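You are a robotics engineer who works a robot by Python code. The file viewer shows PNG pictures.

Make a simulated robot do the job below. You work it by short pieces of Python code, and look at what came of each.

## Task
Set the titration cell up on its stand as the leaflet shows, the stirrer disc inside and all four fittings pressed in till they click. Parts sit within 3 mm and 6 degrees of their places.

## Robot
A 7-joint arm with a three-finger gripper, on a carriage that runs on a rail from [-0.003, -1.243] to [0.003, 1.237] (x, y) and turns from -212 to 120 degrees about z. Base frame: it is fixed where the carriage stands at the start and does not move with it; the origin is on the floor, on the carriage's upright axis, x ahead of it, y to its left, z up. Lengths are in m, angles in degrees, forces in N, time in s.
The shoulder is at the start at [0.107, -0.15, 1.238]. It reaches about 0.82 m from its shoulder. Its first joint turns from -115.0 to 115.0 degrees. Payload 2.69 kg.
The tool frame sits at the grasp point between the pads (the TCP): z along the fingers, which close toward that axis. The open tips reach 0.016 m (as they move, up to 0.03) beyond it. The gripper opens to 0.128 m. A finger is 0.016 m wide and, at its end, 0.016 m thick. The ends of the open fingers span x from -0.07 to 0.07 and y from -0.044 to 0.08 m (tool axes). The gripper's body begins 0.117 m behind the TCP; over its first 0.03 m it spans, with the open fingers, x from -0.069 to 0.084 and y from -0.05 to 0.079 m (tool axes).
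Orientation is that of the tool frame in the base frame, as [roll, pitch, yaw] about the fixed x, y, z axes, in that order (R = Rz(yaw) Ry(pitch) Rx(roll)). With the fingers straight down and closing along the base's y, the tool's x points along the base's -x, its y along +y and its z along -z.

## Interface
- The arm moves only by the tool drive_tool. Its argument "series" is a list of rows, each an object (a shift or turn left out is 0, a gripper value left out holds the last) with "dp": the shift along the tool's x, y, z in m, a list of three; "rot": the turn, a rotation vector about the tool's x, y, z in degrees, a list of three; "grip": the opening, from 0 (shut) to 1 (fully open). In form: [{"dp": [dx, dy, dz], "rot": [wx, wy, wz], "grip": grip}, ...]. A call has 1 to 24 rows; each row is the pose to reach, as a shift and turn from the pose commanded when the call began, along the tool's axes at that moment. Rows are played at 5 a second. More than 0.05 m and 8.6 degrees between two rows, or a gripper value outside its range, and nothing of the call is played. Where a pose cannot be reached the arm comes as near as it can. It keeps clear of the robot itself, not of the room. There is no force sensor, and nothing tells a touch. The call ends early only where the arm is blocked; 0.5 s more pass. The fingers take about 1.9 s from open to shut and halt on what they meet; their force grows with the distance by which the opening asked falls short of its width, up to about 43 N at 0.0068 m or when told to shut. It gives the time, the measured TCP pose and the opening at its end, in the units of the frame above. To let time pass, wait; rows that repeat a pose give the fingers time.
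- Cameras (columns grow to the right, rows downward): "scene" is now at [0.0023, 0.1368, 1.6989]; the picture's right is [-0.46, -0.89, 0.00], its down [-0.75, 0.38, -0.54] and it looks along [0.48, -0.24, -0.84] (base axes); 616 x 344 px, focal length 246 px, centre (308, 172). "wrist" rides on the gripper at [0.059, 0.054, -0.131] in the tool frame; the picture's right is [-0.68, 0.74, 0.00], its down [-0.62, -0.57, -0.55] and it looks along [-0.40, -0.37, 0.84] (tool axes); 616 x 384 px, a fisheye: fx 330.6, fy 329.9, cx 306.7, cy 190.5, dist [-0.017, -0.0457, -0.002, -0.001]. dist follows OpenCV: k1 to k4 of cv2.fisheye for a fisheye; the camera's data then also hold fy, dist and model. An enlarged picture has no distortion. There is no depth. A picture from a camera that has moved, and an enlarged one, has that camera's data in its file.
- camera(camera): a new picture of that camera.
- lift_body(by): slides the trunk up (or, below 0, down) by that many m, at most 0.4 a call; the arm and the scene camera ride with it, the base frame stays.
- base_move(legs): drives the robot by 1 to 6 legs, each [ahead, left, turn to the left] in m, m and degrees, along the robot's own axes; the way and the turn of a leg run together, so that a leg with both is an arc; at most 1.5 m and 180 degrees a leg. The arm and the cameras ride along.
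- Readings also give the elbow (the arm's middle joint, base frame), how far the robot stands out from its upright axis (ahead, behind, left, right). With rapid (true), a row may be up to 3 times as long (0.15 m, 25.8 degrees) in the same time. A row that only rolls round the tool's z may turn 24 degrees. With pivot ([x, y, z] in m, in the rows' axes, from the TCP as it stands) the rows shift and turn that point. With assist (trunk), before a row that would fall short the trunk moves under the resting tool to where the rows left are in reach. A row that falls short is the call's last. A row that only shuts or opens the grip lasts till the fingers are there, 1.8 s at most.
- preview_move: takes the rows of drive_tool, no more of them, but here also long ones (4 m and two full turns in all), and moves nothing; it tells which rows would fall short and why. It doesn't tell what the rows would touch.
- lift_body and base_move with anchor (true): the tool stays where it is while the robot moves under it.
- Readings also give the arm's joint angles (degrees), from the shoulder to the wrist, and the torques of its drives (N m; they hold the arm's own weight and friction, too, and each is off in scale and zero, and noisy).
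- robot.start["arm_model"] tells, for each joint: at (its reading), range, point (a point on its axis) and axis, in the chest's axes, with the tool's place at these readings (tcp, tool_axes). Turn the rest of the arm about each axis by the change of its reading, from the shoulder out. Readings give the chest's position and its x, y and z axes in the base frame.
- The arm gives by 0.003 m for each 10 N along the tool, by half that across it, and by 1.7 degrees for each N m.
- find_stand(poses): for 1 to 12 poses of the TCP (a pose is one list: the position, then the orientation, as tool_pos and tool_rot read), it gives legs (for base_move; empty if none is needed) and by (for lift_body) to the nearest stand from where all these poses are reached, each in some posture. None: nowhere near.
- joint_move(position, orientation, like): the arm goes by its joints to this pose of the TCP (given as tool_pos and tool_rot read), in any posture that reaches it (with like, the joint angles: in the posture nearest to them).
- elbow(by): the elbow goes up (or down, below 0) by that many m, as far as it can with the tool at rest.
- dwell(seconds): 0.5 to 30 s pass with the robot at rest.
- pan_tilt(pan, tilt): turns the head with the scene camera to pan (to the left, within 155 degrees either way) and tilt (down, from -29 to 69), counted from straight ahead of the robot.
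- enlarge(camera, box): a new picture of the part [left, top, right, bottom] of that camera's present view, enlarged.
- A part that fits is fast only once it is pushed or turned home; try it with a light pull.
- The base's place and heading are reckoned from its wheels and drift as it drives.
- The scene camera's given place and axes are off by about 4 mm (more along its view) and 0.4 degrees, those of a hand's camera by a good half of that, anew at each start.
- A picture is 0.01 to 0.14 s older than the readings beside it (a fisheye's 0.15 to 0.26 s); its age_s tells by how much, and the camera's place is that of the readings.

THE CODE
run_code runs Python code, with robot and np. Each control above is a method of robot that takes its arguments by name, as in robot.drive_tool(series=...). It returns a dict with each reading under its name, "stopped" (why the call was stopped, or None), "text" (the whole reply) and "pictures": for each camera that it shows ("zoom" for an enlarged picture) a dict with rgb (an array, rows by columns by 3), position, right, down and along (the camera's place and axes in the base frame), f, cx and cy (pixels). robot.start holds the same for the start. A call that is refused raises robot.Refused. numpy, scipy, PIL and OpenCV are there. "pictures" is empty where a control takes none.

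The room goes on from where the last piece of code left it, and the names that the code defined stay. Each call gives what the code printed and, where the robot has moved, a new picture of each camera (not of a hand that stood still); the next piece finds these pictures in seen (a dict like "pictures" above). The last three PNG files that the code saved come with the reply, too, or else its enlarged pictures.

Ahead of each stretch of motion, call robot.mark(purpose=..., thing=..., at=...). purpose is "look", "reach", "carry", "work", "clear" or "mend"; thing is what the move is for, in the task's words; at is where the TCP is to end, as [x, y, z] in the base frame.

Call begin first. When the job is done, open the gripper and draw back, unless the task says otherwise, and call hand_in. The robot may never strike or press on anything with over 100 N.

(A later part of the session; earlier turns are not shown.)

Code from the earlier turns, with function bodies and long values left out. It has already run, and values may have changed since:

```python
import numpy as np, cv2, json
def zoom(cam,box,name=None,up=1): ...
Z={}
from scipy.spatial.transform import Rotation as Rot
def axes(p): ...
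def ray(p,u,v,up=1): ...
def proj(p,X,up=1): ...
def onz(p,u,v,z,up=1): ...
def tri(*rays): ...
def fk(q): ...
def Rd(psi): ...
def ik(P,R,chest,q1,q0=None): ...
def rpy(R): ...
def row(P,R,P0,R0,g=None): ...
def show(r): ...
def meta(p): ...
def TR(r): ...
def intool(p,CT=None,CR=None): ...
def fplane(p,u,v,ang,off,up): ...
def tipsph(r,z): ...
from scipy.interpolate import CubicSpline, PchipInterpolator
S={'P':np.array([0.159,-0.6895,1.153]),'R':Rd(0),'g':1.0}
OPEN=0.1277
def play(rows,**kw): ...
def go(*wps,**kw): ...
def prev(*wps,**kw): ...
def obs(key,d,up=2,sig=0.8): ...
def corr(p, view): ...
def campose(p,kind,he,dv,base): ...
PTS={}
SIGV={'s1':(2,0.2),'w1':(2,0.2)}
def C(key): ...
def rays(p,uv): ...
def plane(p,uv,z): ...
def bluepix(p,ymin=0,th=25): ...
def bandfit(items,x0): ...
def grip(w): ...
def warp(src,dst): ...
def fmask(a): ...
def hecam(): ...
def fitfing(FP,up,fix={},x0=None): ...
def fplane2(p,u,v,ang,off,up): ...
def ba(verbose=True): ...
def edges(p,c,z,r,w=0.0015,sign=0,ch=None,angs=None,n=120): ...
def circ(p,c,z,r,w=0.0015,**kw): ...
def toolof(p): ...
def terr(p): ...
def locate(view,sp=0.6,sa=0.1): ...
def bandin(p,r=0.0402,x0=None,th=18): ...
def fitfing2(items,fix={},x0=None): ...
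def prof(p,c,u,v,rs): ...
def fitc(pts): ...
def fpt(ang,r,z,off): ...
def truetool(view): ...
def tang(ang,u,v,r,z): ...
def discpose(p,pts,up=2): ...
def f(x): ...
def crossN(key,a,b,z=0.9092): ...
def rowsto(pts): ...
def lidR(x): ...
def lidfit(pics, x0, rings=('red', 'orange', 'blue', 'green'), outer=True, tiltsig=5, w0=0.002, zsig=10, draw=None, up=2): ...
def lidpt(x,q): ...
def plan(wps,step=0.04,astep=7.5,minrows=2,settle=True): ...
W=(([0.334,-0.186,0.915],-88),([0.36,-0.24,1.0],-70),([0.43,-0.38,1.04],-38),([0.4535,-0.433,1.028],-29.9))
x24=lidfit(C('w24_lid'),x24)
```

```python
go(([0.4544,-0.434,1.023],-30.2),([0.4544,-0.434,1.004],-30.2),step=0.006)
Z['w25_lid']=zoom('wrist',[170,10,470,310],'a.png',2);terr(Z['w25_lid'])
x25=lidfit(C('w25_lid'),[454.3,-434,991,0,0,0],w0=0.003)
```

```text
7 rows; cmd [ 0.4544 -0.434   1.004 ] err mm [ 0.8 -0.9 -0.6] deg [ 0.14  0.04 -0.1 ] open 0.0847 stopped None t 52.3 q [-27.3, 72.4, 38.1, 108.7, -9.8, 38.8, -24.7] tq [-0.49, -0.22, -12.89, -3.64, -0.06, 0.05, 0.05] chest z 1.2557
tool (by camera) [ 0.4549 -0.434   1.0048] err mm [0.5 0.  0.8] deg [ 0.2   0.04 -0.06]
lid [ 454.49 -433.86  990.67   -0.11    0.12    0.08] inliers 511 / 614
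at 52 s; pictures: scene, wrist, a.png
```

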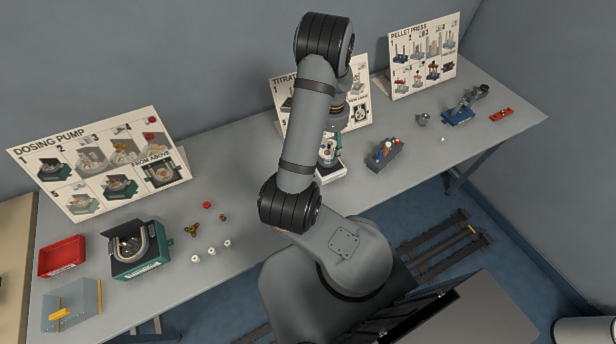

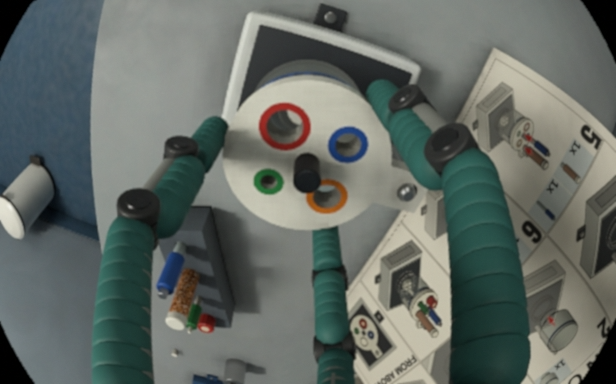

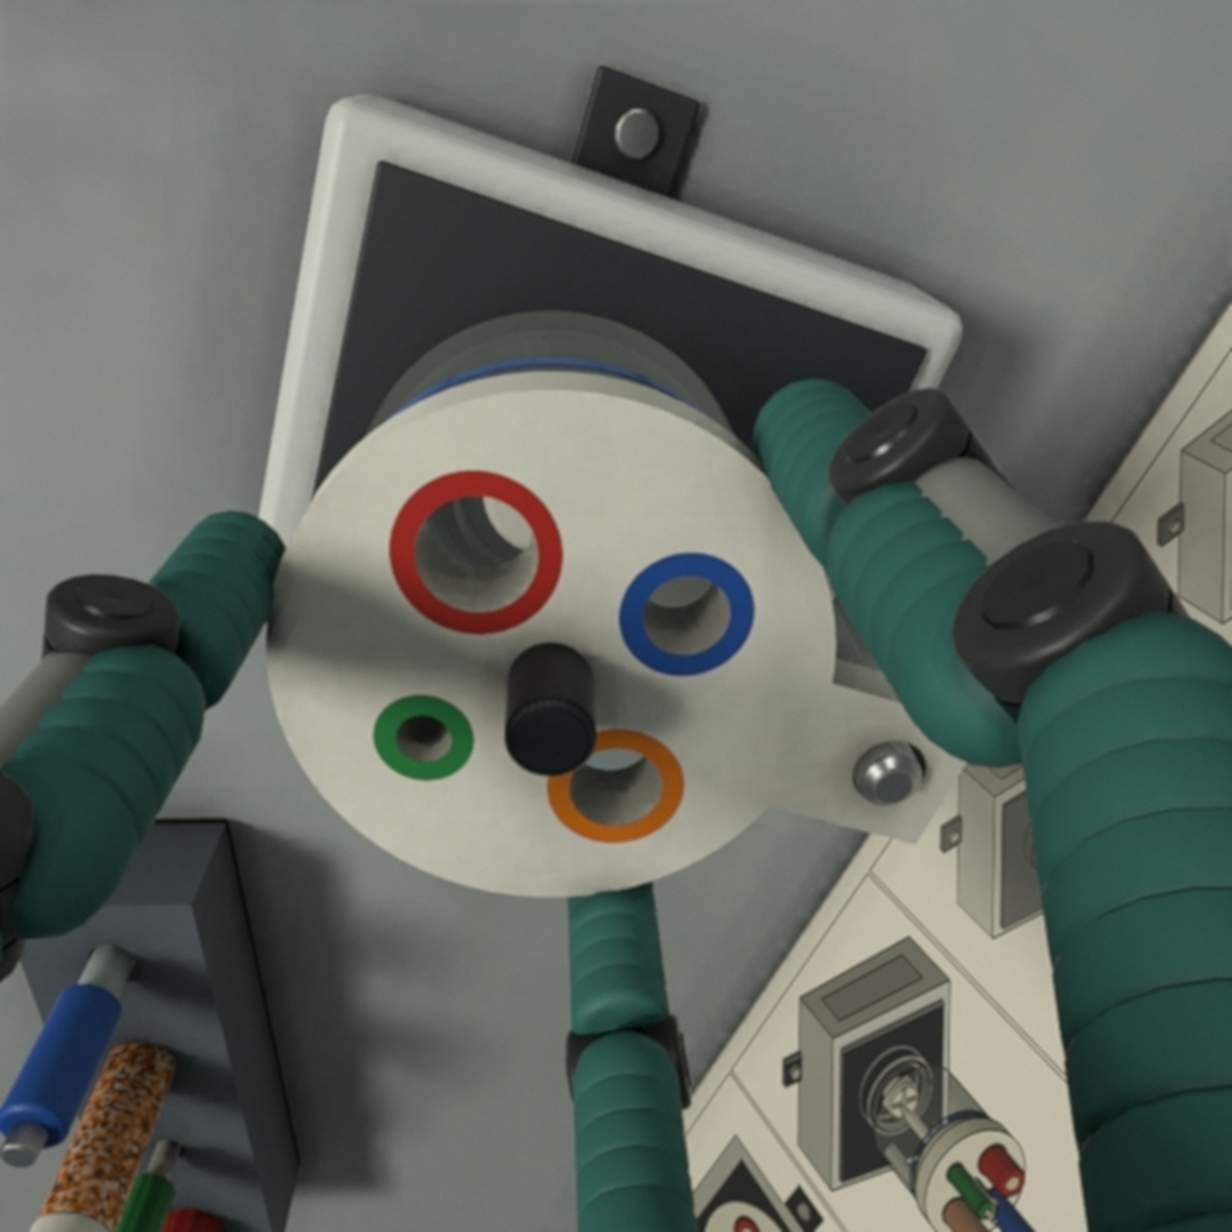

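```python
go(([0.4544,-0.4341,0.9925],-30.2),step=0.004)
Z['w26_lid']=zoom('wrist',[170,10,470,310],'a.png',2);terr(Z['w26_lid'])
x26=lidfit(C('w26_lid'),[454.3,-434,981,0,0,0],w0=0.003)
Z['s26_c']=zoom('scene',[305,125,355,180],'b.png',2)
```

```text
6 rows; cmd [ 0.4544 -0.4341  0.9925] err mm [ 0.4 -0.2  2.6] deg [ 0.05  0.09 -0.1 ] open 0.0847 stopped None t 53.6 q [-27.5, 72.6, 39.7, 108.6, -9.5, 37.0, -24.1] tq [-0.16, 0.4, -11.92, -2.31, 0.14, -0.11, -0.06] chest z 1.2558
tool (by camera) [ 0.4543 -0.4343  0.9945] err mm [-0.1 -0.2  2. ] deg [ 0.18  0.11 -0.03]
lid [ 453.85 -434.21  980.36   -0.08    0.1     0.12] inliers 517 / 615
at 54 s; pictures: scene, wrist, a.png, b.png
```

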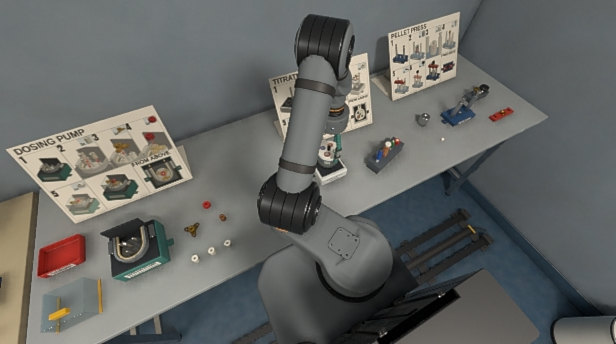

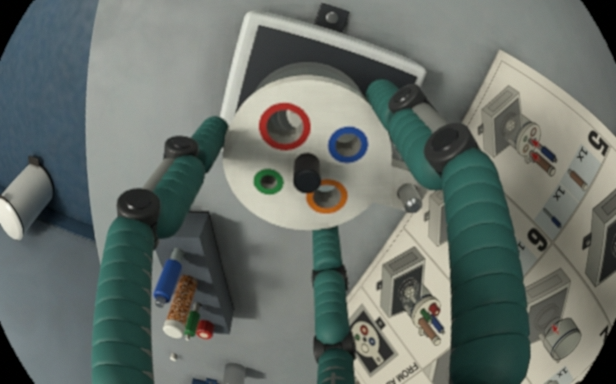

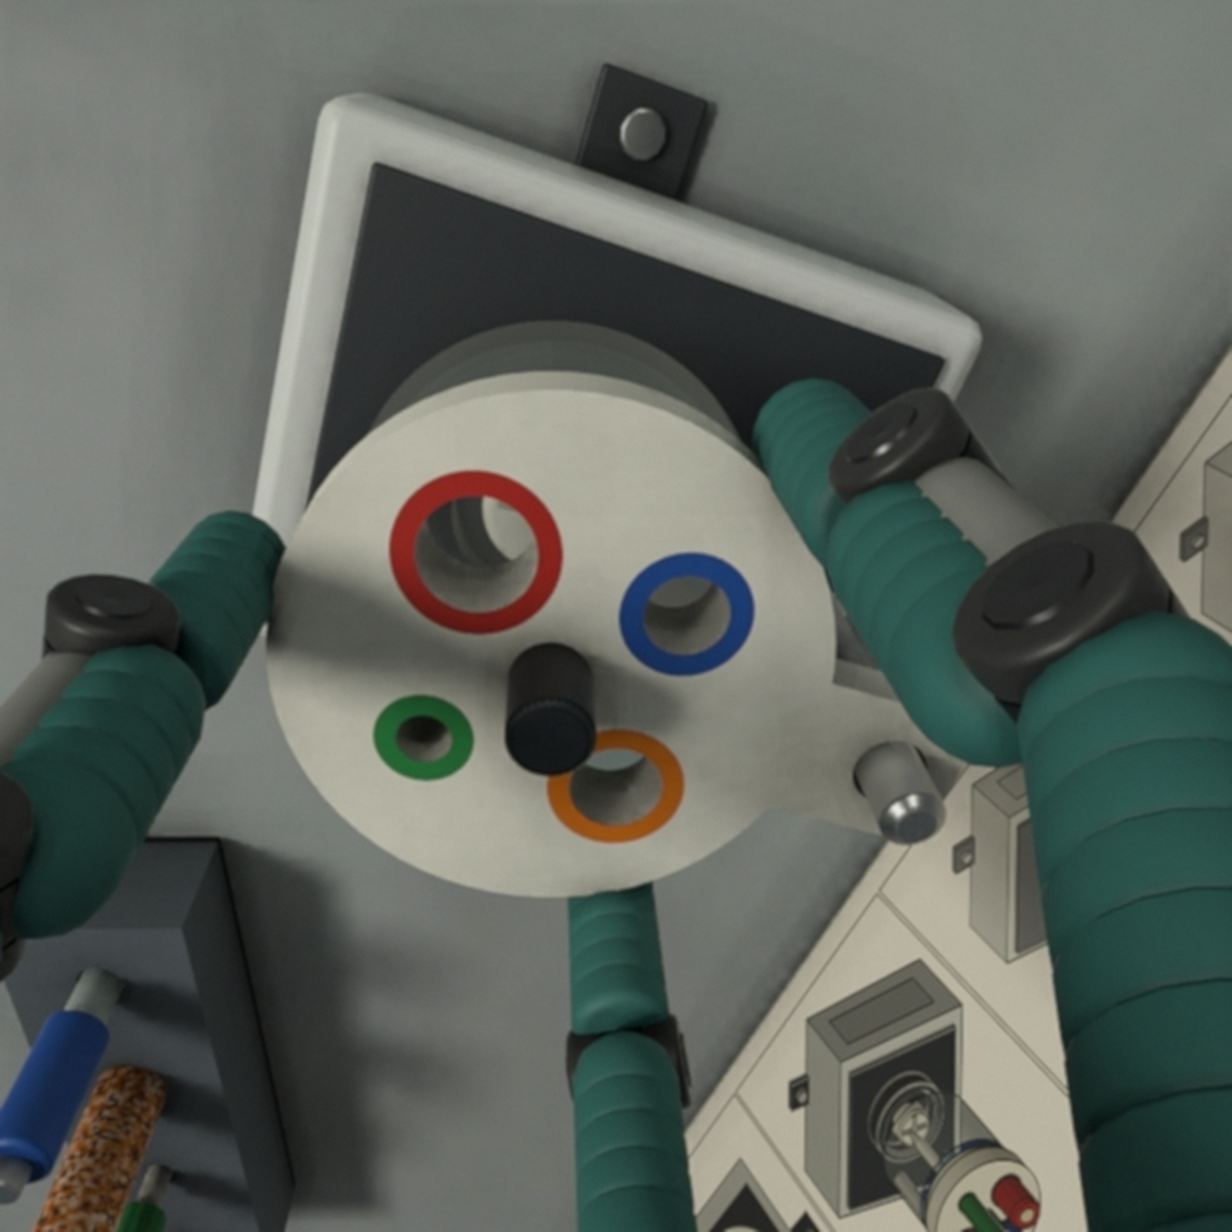

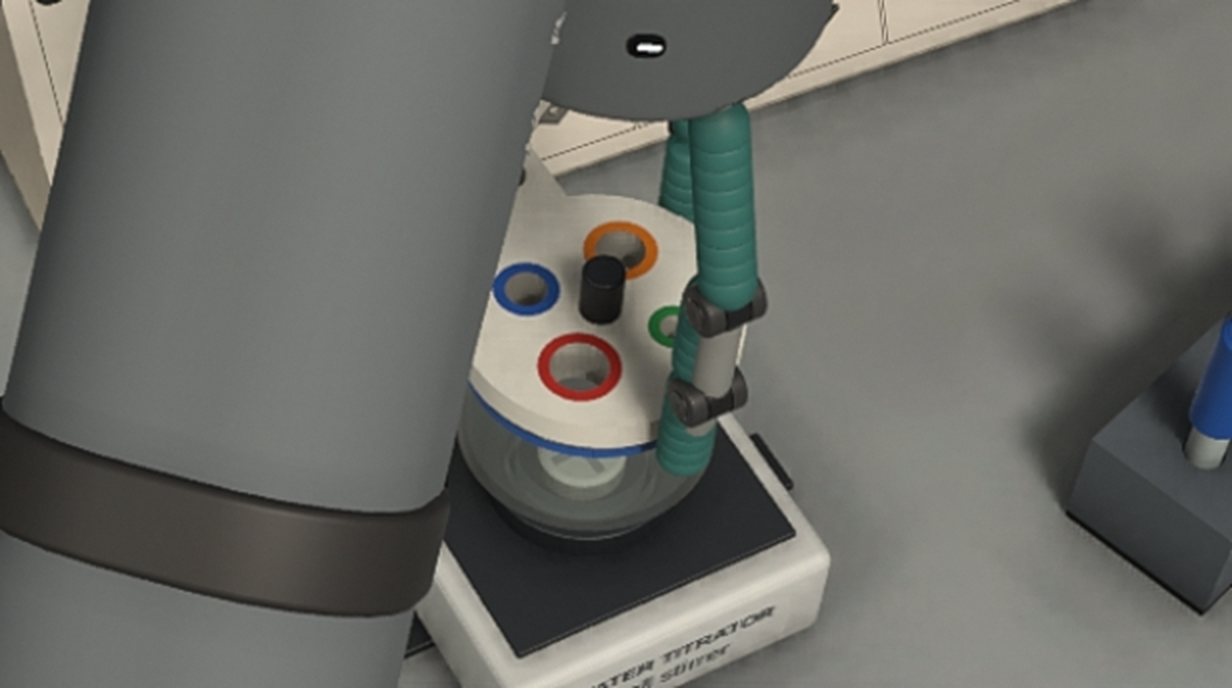

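```python
robot.mark(purpose='clear',thing='lid',at=[0.4544,-0.4341,1.035])
grip(0.099)
robot.mark(purpose='reach',thing='drying tube fitting (orange)',at=[0.3856,-0.6587,0.972])
W=(([0.4544,-0.4345,1.022],-30.2,0.099),([0.445,-0.465,1.045],-28,0.092),([0.40,-0.60,1.035],-16,0.05),([0.3852,-0.658,1.005],-12.5,0.038))
go(*W,step=0.032)
Z['w27_rack']=zoom('wrist',[215,25,395,205],'a.png',2);terr(Z['w27_rack'])
Z['s27_c']=zoom('scene',[300,128,350,183],'b.png',2)
```

```text
1 rows; cmd [ 0.4544 -0.4341  0.9925] err mm [ 0.  -0.2 -0.3] deg [ 0.05  0.09 -0.1 ] open 0.0988 stopped None t 54.4 q [-27.6, 72.7, 39.9, 108.7, -9.4, 36.6, -24.0] tq [-0.24, 0.2, -12.79, -2.77, 0.08, -0.05, -0.04] chest z 1.2557
12 rows; cmd [ 0.3852 -0.658   1.005 ] err mm [ 0.2  0.7 -0.3] deg [ 0.05 -0.22  0.  ] open 0.0377 stopped None t 57.4 q [4.8, 62.3, 47.7, 86.4, -13.8, 53.4, -68.8] tq [-0.53, 0.34, -14.89, -3.56, 0.0, -0.06, 0.08] chest z 1.2545
tool (by camera) [ 0.3846 -0.6583  1.0056] err mm [-0.6 -0.3  0.6] deg [ 0.03 -0.28  0.07]
at 57 s; pictures: scene, wrist, a.png, b.png
```

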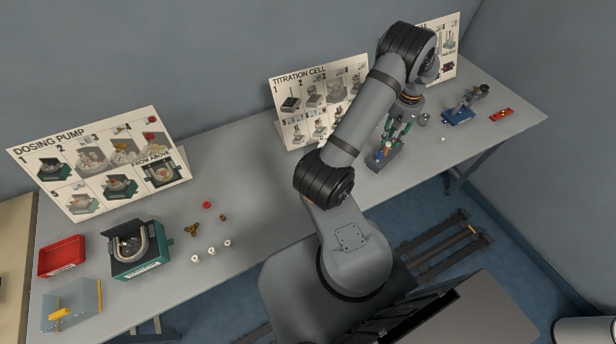

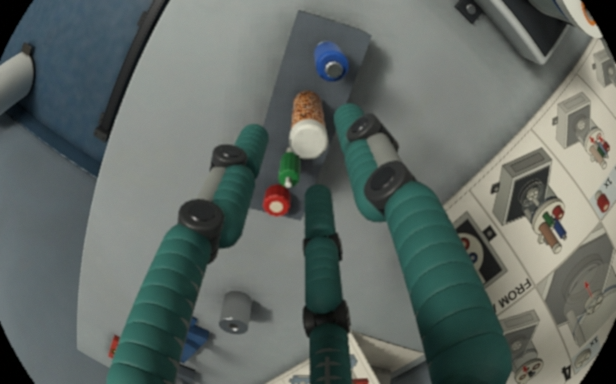

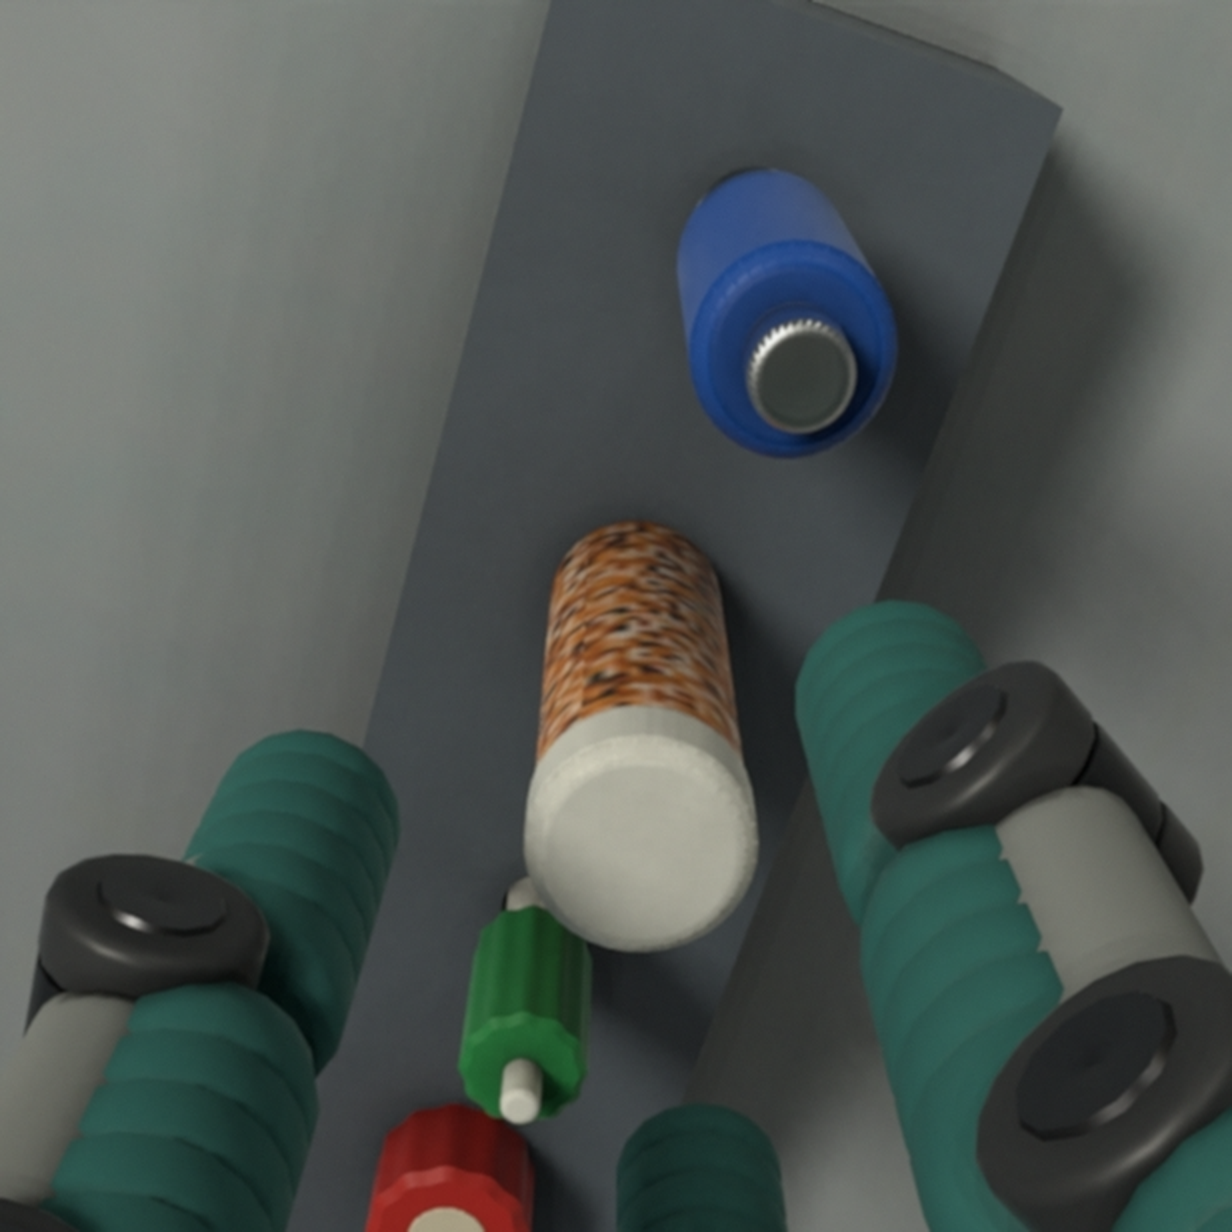

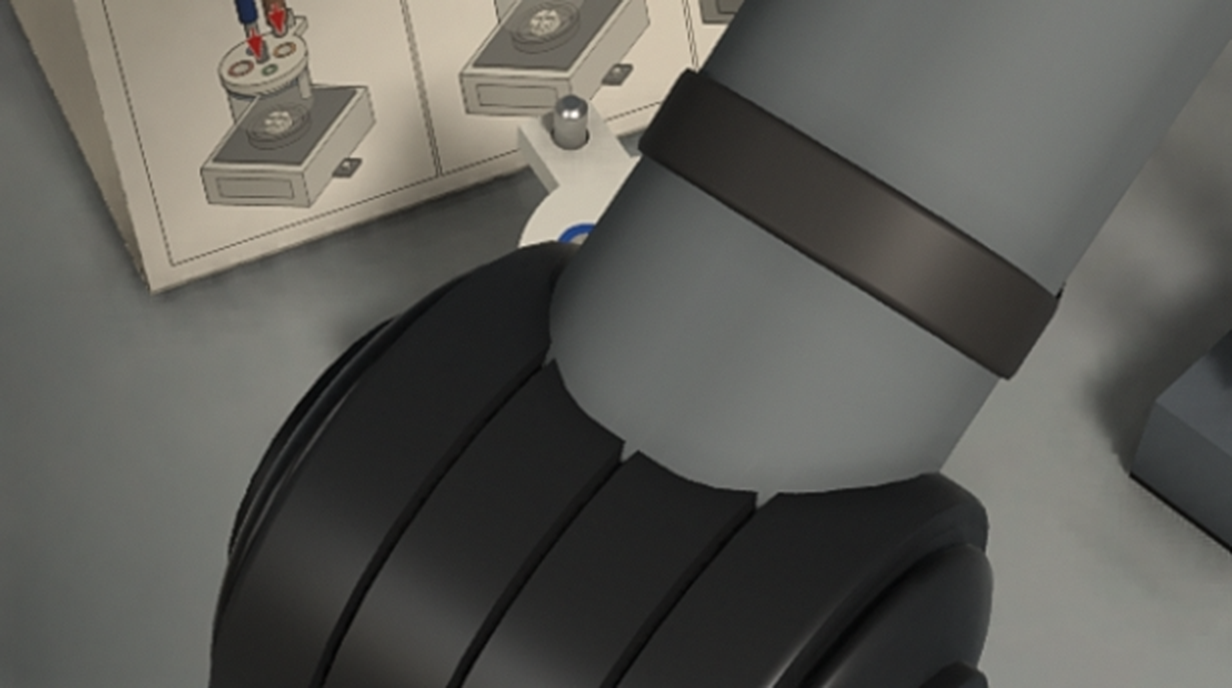

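```python
Z['w27_wide']=zoom('wrist',[195,0,425,230],'a.png',2)
Z['w27_gr']=zoom('wrist',[240,135,325,220],'b.png',2)
Z['w27_o']=zoom('wrist',[268,82,348,162],'c.png',2)
```

```text
at 57 s; pictures: a.png, b.png, c.png
```

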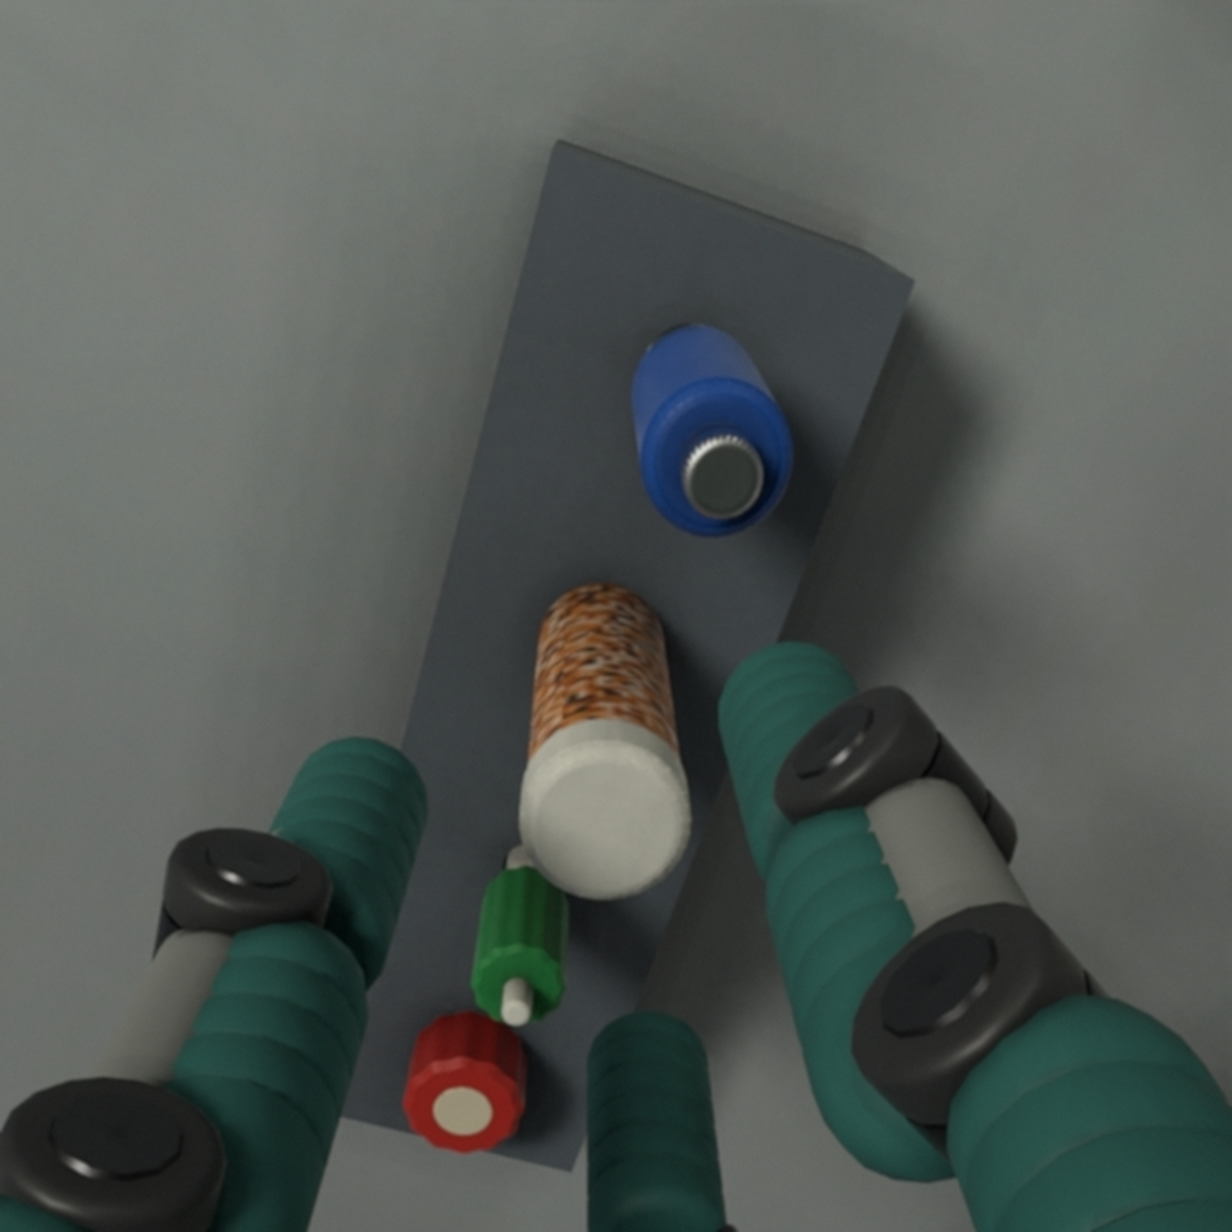

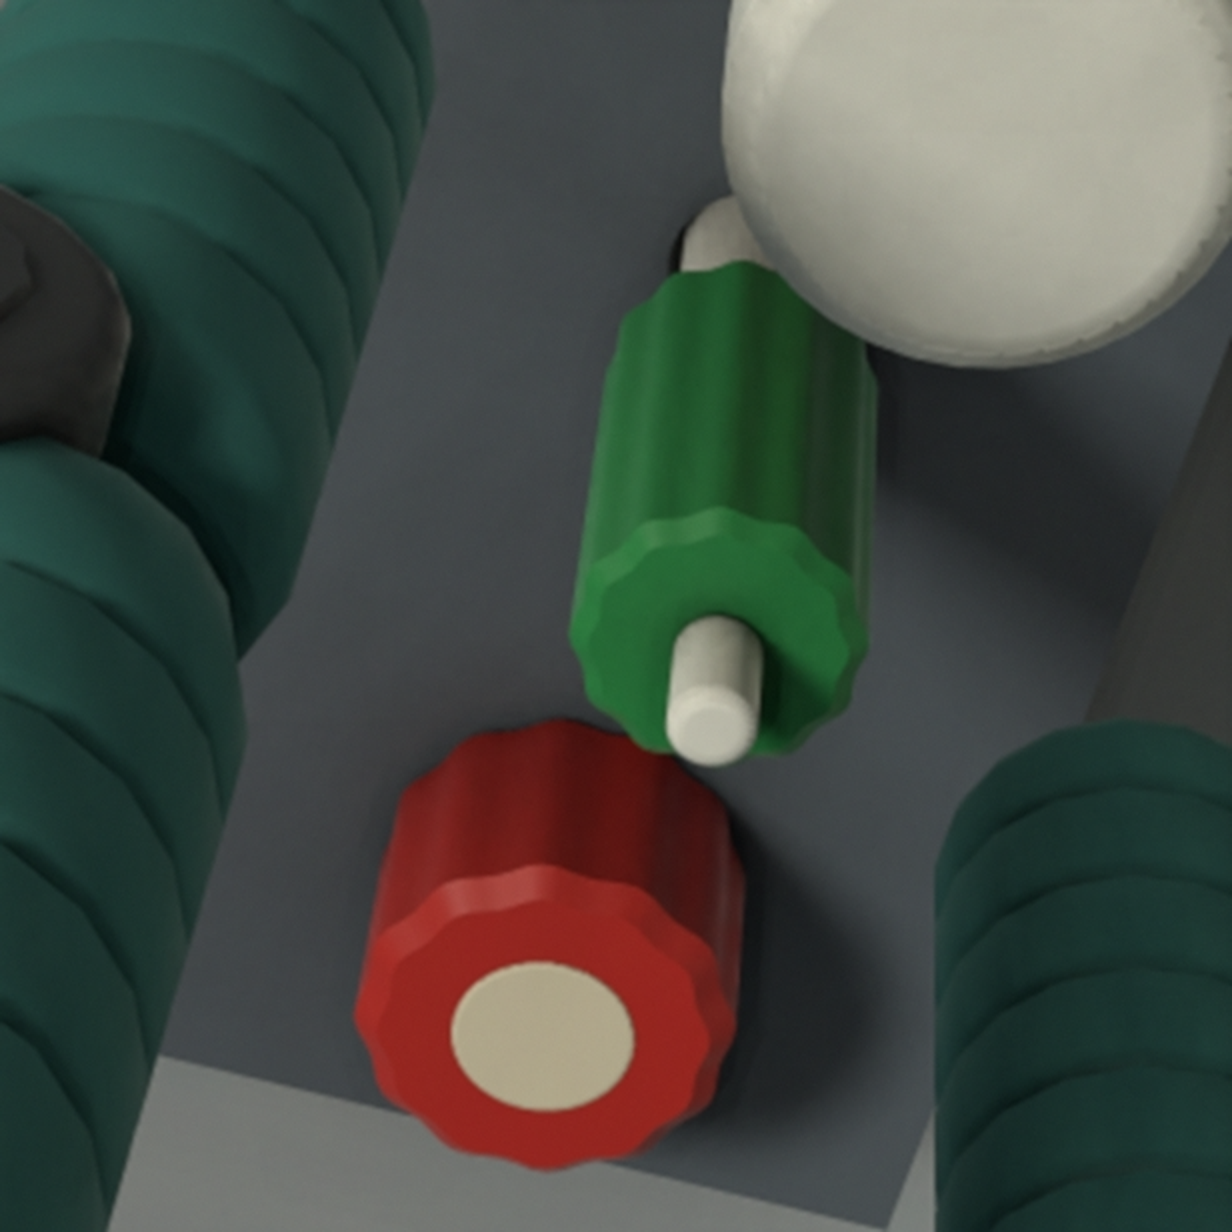

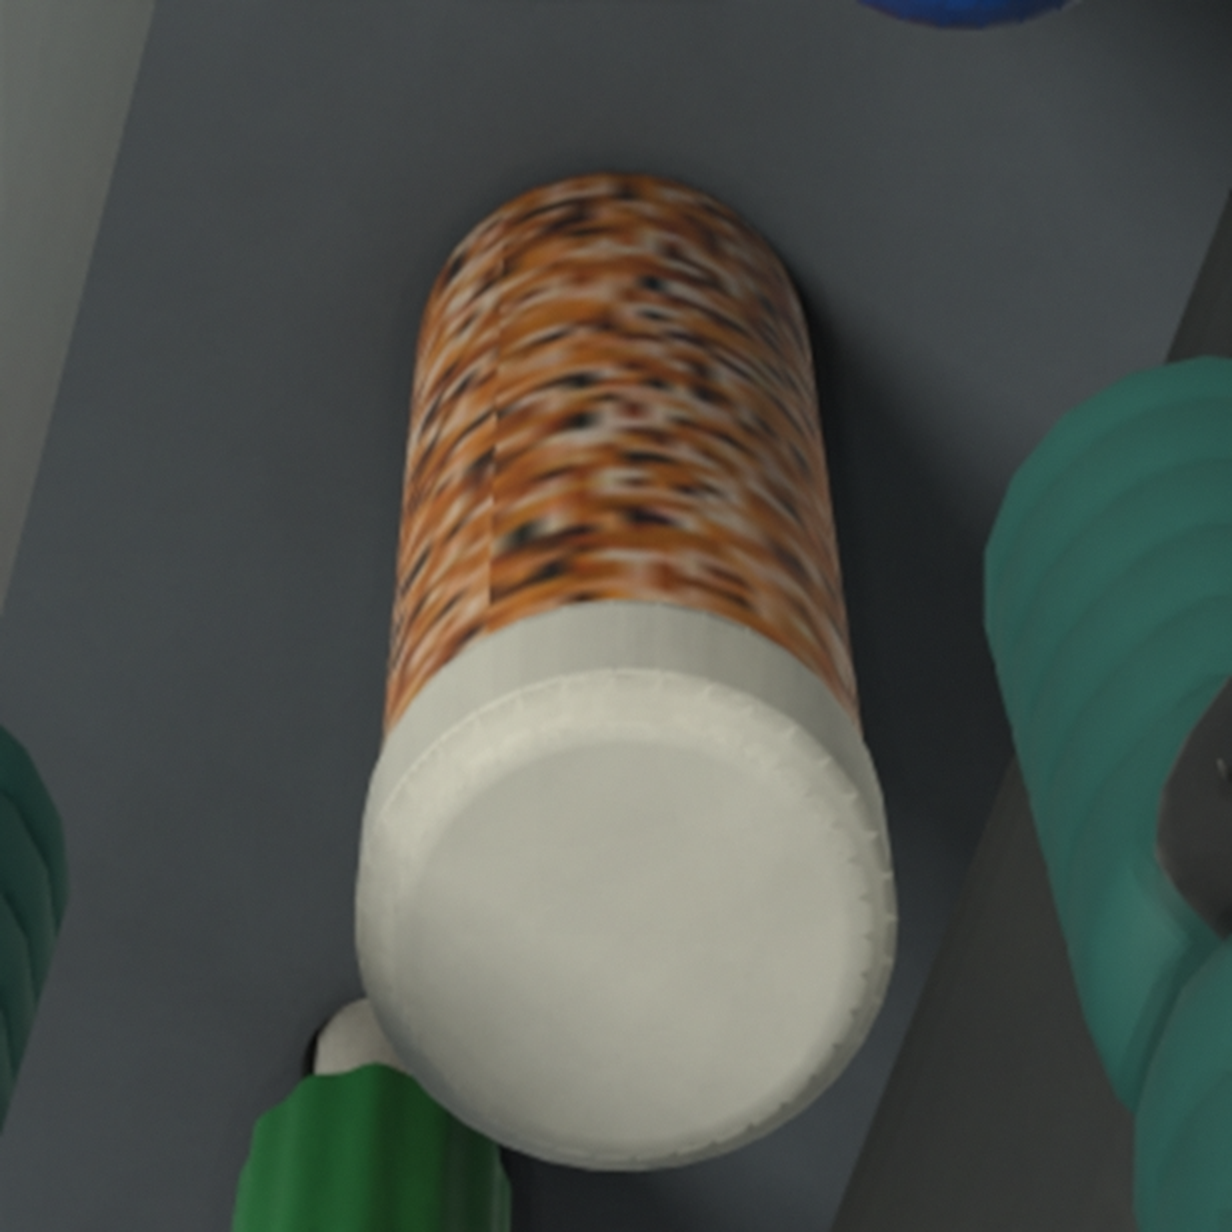

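```python
obs('w27_wide',dict(rk1=(555,147),rk2=(914,281),rk4=(572,1171),btop=(725,479)))
obs('w27_gr',dict(gtop=(711,733),rtop=(543,1036),rk4=(888,1229)))
obs('w27_o',dict(otop=(626,945)),sig=1.5)
SIGV['w27']=(0.9,0.06)
ba('brief');truetool('w27')
for n in ('otop','btop','gtop','rtop','rk1','rk2','rk3','rk4','FL','rod'):print(n,PTS[n])
def axd(p,q,A,u,up=2):
    # distance of a ray from an axis, and place along it
    o,d=ray(p,*q,up);u=np.array(u,float)/np.linalg.norm(u);n=np.cross(d,u);nn=np.linalg.norm(n)
    t=np.cross(A-o,d)@n/nn**2
    return round(float((o-A)@n/nn*1000),2),round(float(t*1000),1)
UZ=[0,0,1]
p=C('w27_o');print('orange',[axd(p,q,PTS['otop'],UZ) for q in [(412,400),(820,400),(388,700),(856,700),(358,880),(895,890)]])
p=C('w27_gr');print('green',[axd(p,q,PTS['gtop'],UZ) for q in [(605,385),(877,390),(569,635),(868,640),(668,715),(758,720)]]);print('red',[axd(p,q,PTS['rtop'],UZ) for q in [(385,860),(744,880),(355,1015),(737,1025)]])
p=C('w27_rack');print('blue',[axd(p,q,PTS['btop'],UZ) for q in [(678,280),(835,215),(689,360),(890,305)]])
p=C('w1_rack');print('blue w1',[axd(p,q,PTS['btop'],UZ) for q in [(830,490),(945,425),(945,635),(1068,565),(805,430),(880,380)]])
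p=C('w0_rack');print('blue w0',[axd(p,q,PTS['btop'],UZ) for q in [(707,530),(830,530),(708,740),(837,740),(726,470),(807,470)]]);print('green w0',[axd(p,q,PTS['gtop'],UZ) for q in [(440,870),(530,870),(431,1005),(527,1005),(465,815),(516,815)]])
def near(p,q,A,r,up=2):
    o,d=ray(p,*q,up);a=d[0]**2+d[1]**2;b=2*((o[:2]-A[:2])@d[:2]);cc=((o[:2]-A[:2])**2).sum()-r*r
    return round(float(o[2]+d[2]*(-b-np.sqrt(b*b-4*a*cc))/(2*a)),4)
p=C('w0_rack')
print('blue body bottom/top',near(p,(768,485),PTS['btop'],0.008),near(p,(772,700),PTS['btop'],0.008),'green',near(p,(487,835),PTS['gtop'],0.007),near(p,(479,980),PTS['gtop'],0.007),'orange',near(p,(624,579),PTS['otop'],0.01),near(p,(616,896),PTS['otop'],0.0105),near(p,(615,940),PTS['otop'],0.0105),'red',near(p,(366,908),PTS['rtop'],0.011),near(p,(361,985),PTS['rtop'],0.011))
```

```text
rms 0.53 he [ 4.39  2.47 -6.6  -0.01 -0.14  0.13] [-0.31 -0.18 -1.54 -0.01 -0.06  0.11] CT [ 0.0589  0.054  -0.1309] base [ 0.08  0.84 -0.05]
  s0 [-0.08 -0.07 -0.03  0.    0.    0.02]
  s1 [-0.58  0.33  0.77  0.06 -0.04 -0.09]
  w0 [ 0.28  0.26  1.3   0.03 -0.03 -0.02]
  w1 [ 0.65 10.49  1.79 -0.11  0.15 -0.01]
  w11 [-0.01 -0.74 -0.35  0.01  0.   -0.02]
  w13 [ 0.43  0.27  0.34 -0.02  0.01  0.02]
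  w14 [-0.92  0.16  0.1  -0.01  0.02 -0.02]
  w17 [ 0.35 -0.1  -0.69  0.   -0.   -0.01]
  w19 [ 1.48 -0.75  0.33  0.01 -0.02  0.02]
  w2 [ 1.22  1.21 -0.44  0.03  0.02  0.07]
  w20 [-0.6   0.14 -0.3  -0.01  0.01  0.01]
  w21 [-0.02  1.87  0.37 -0.01  0.01  0.02]
  w24 [-1.88  0.35  1.72 -0.01  0.02 -0.08]
  w27 [ 0.09 -0.38 -0.81 -0.   -0.02  0.06]
  w3 [-0.17 -0.79  0.3  -0.05 -0.04 -0.08]
  w5 [-0.33  0.01 -0.31  0.05 -0.01  0.07]
  w8 [ 1.12  0.24 -0.53  0.03 -0.   -0.03]
  w9 [-0.7  -1.47 -0.58 -0.01  0.01 -0.02]
bad []

w27 true tool [ 0.3847 -0.6589  1.0049] minus cmd mm [-0.5 -0.9 -0.1] deg [ 0.03 -0.29  0.13]
otop [ 0.3854 -0.6586  0.9654]
btop [ 0.372  -0.6161  0.9646]
gtop [ 0.397  -0.6983  0.9482]
rtop [ 0.4118 -0.7422  0.9127]
rk1 [ 0.3388 -0.6036  0.8943]
rk2 [ 0.3921 -0.5869  0.8943]
rk3 [ 0.3919 -0.7715  0.8943]
rk4 [ 0.4453 -0.7547  0.8944]
FL [ 0.4049 -0.3844  0.8946]
rod [ 0.5111 -0.4344  0.9957]
orange [(10.55, -63.3), (-10.74, -61.7), (10.43, -23.2), (-10.55, -21.8), (11.02, -3.7), (-11.11, -1.5)]
green [(7.2, -33.2), (-7.61, -35.1), (7.39, -7.1), (-7.46, -8.9), (2.15, -1.1), (-2.22, -1.3)]
red [(11.16, -15.5), (-11.44, -18.0), (11.29, 1.0), (-11.57, -2.4)]
blue [(9.14, -50.9), (-8.47, -51.5), (9.1, -13.6), (-8.79, -4.1)]
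blue w1 [(8.62, -52.4), (-8.82, -49.1), (8.43, -10.7), (-8.72, -8.4), (6.21, -68.6), (-6.25, -67.8)]
blue w0 [(9.03, -51.4), (-8.91, -50.8), (9.03, -11.0), (-8.54, -10.5), (6.16, -64.0), (-5.9, -63.6)]
green w0 [(7.45, -35.1), (-6.71, -36.1), (7.24, -9.3), (-7.27, -10.1), (4.13, -46.6), (-4.03, -47.1)]
blue body bottom/top 0.9123 0.9539 green 0.9115 0.9394 orange 0.8944 0.9565 0.9641 red 0.8951 0.9108
at 57 s; pictures: none, as the robot has not moved
```

```python
go(([0.3857,-0.6579,0.966],-12.5,0.032),step=0.016)
grip(0.011)
Z['w28_o']=zoom('wrist',[250,85,370,205],'a.png',2);terr(Z['w28_o'])
```

```text
6 rows; cmd [ 0.3857 -0.6579  0.966 ] err mm [-0.1 -2.  -1.2] deg [ 0.17 -0.14 -0.1 ] open 0.033 stopped None t 58.9 q [4.4, 62.6, 53.2, 85.9, -12.1, 47.8, -67.1] tq [-0.72, 0.37, -15.44, -3.36, 0.12, -0.06, -0.05] chest z 1.2545
1 rows; cmd [ 0.3857 -0.6579  0.966 ] err mm [-0.2 -2.  -1.1] deg [ 0.17 -0.14 -0.1 ] open 0.0205 stopped None t 59.9 q [4.4, 62.7, 53.2, 85.9, -12.1, 47.7, -67.1] tq [-0.09, -0.04, -15.12, -3.76, 0.02, 0.05, -0.01] chest z 1.2545
tool (by camera) [ 0.3858 -0.6577  0.9654] err mm [ 0.1  0.2 -0.6] deg [ 0.32 -0.17  0.04]
at 60 s; pictures: scene, wrist, a.png
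```

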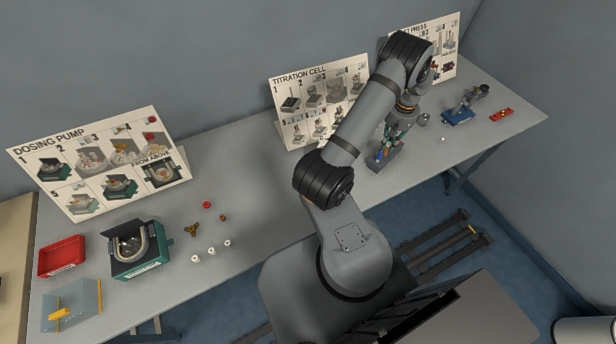

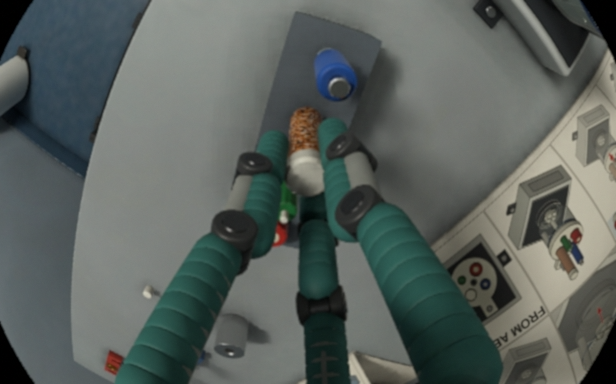

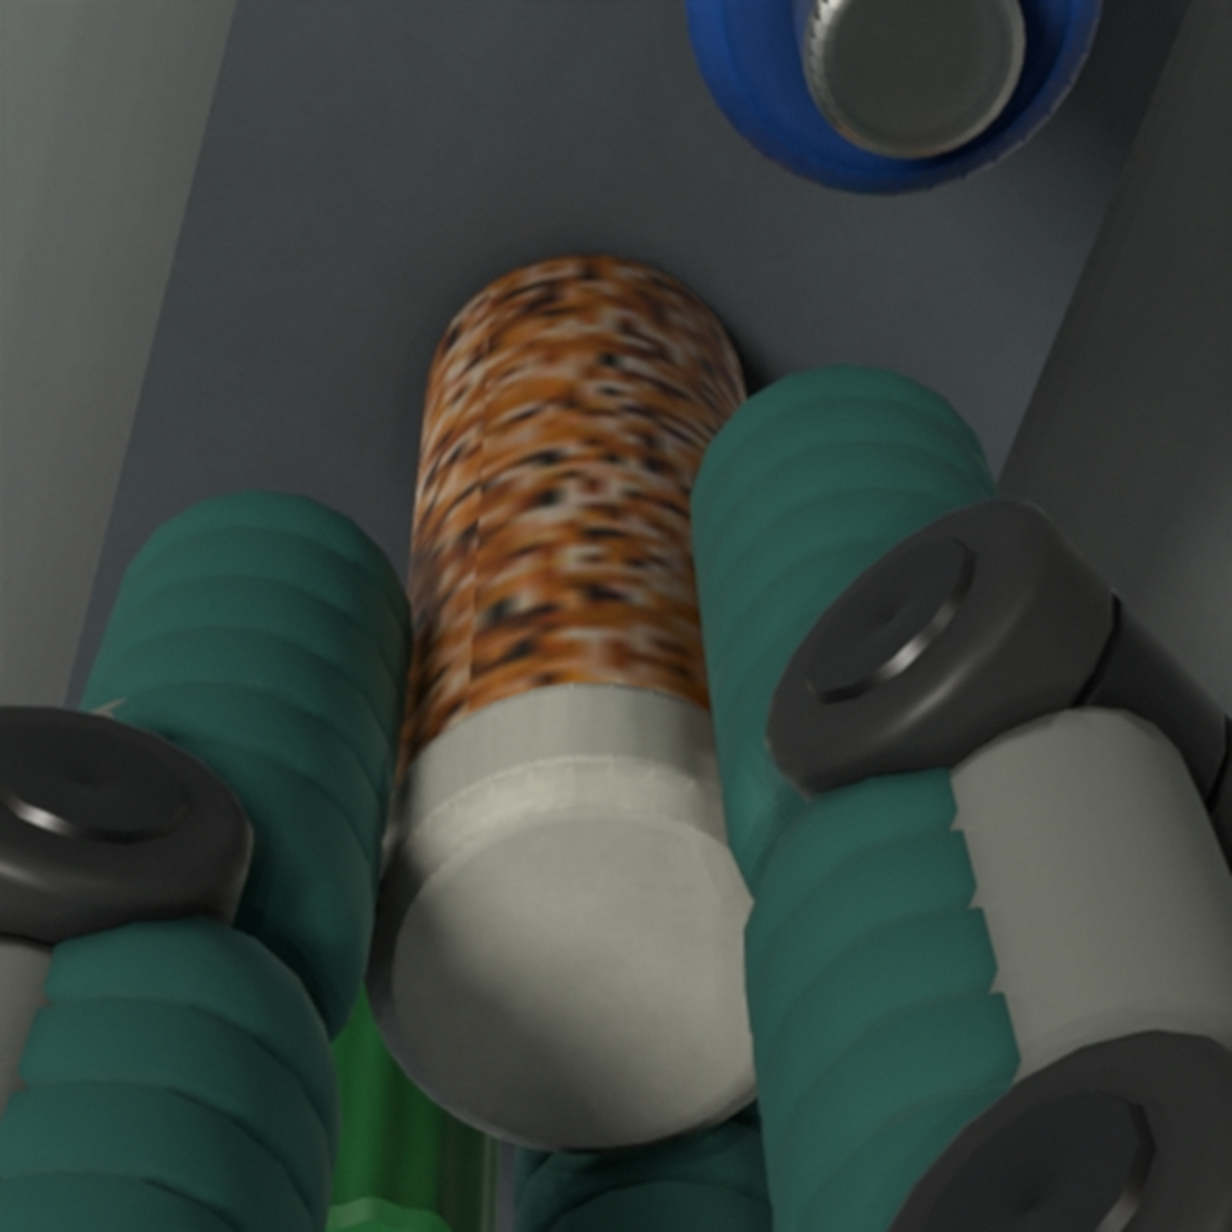

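```python
robot.mark(purpose='carry',thing='drying tube fitting (orange)',at=[0.4702,-0.4503,1.052])
W=(([0.3857,-0.6579,0.998],-12.5),([0.395,-0.64,1.058],-12.5),([0.448,-0.51,1.093],-12.5),([0.4698,-0.450,1.08],-12.5))
go(*W,step=0.028)
Z['w29_wide']=zoom('wrist',[190,10,430,250],'a.png',2);terr(Z['w29_wide'])
Z['w29_c']=zoom('wrist',[255,50,365,160],'b.png',2)
Z['s29_c']=zoom('scene',[305,110,360,170],'c.png',2)
```

```text
14 rows; cmd [ 0.4698 -0.45    1.08  ] err mm [ 1.2 -0.9 -0.4] deg [ 0.17 -0.14 -0.1 ] open 0.0205 stopped None t 62.9 q [-22.4, 66.9, 30.1, 102.0, -14.6, 55.9, -46.9] tq [-0.67, 0.43, -12.5, -3.77, 0.14, -0.04, -0.03] chest z 1.2598
tool (by camera) [ 0.471  -0.4496  1.0802] err mm [1.2 0.4 0.2] deg [ 0.2  -0.23  0.14]
at 63 s; pictures: scene, wrist, a.png, b.png, c.png
```

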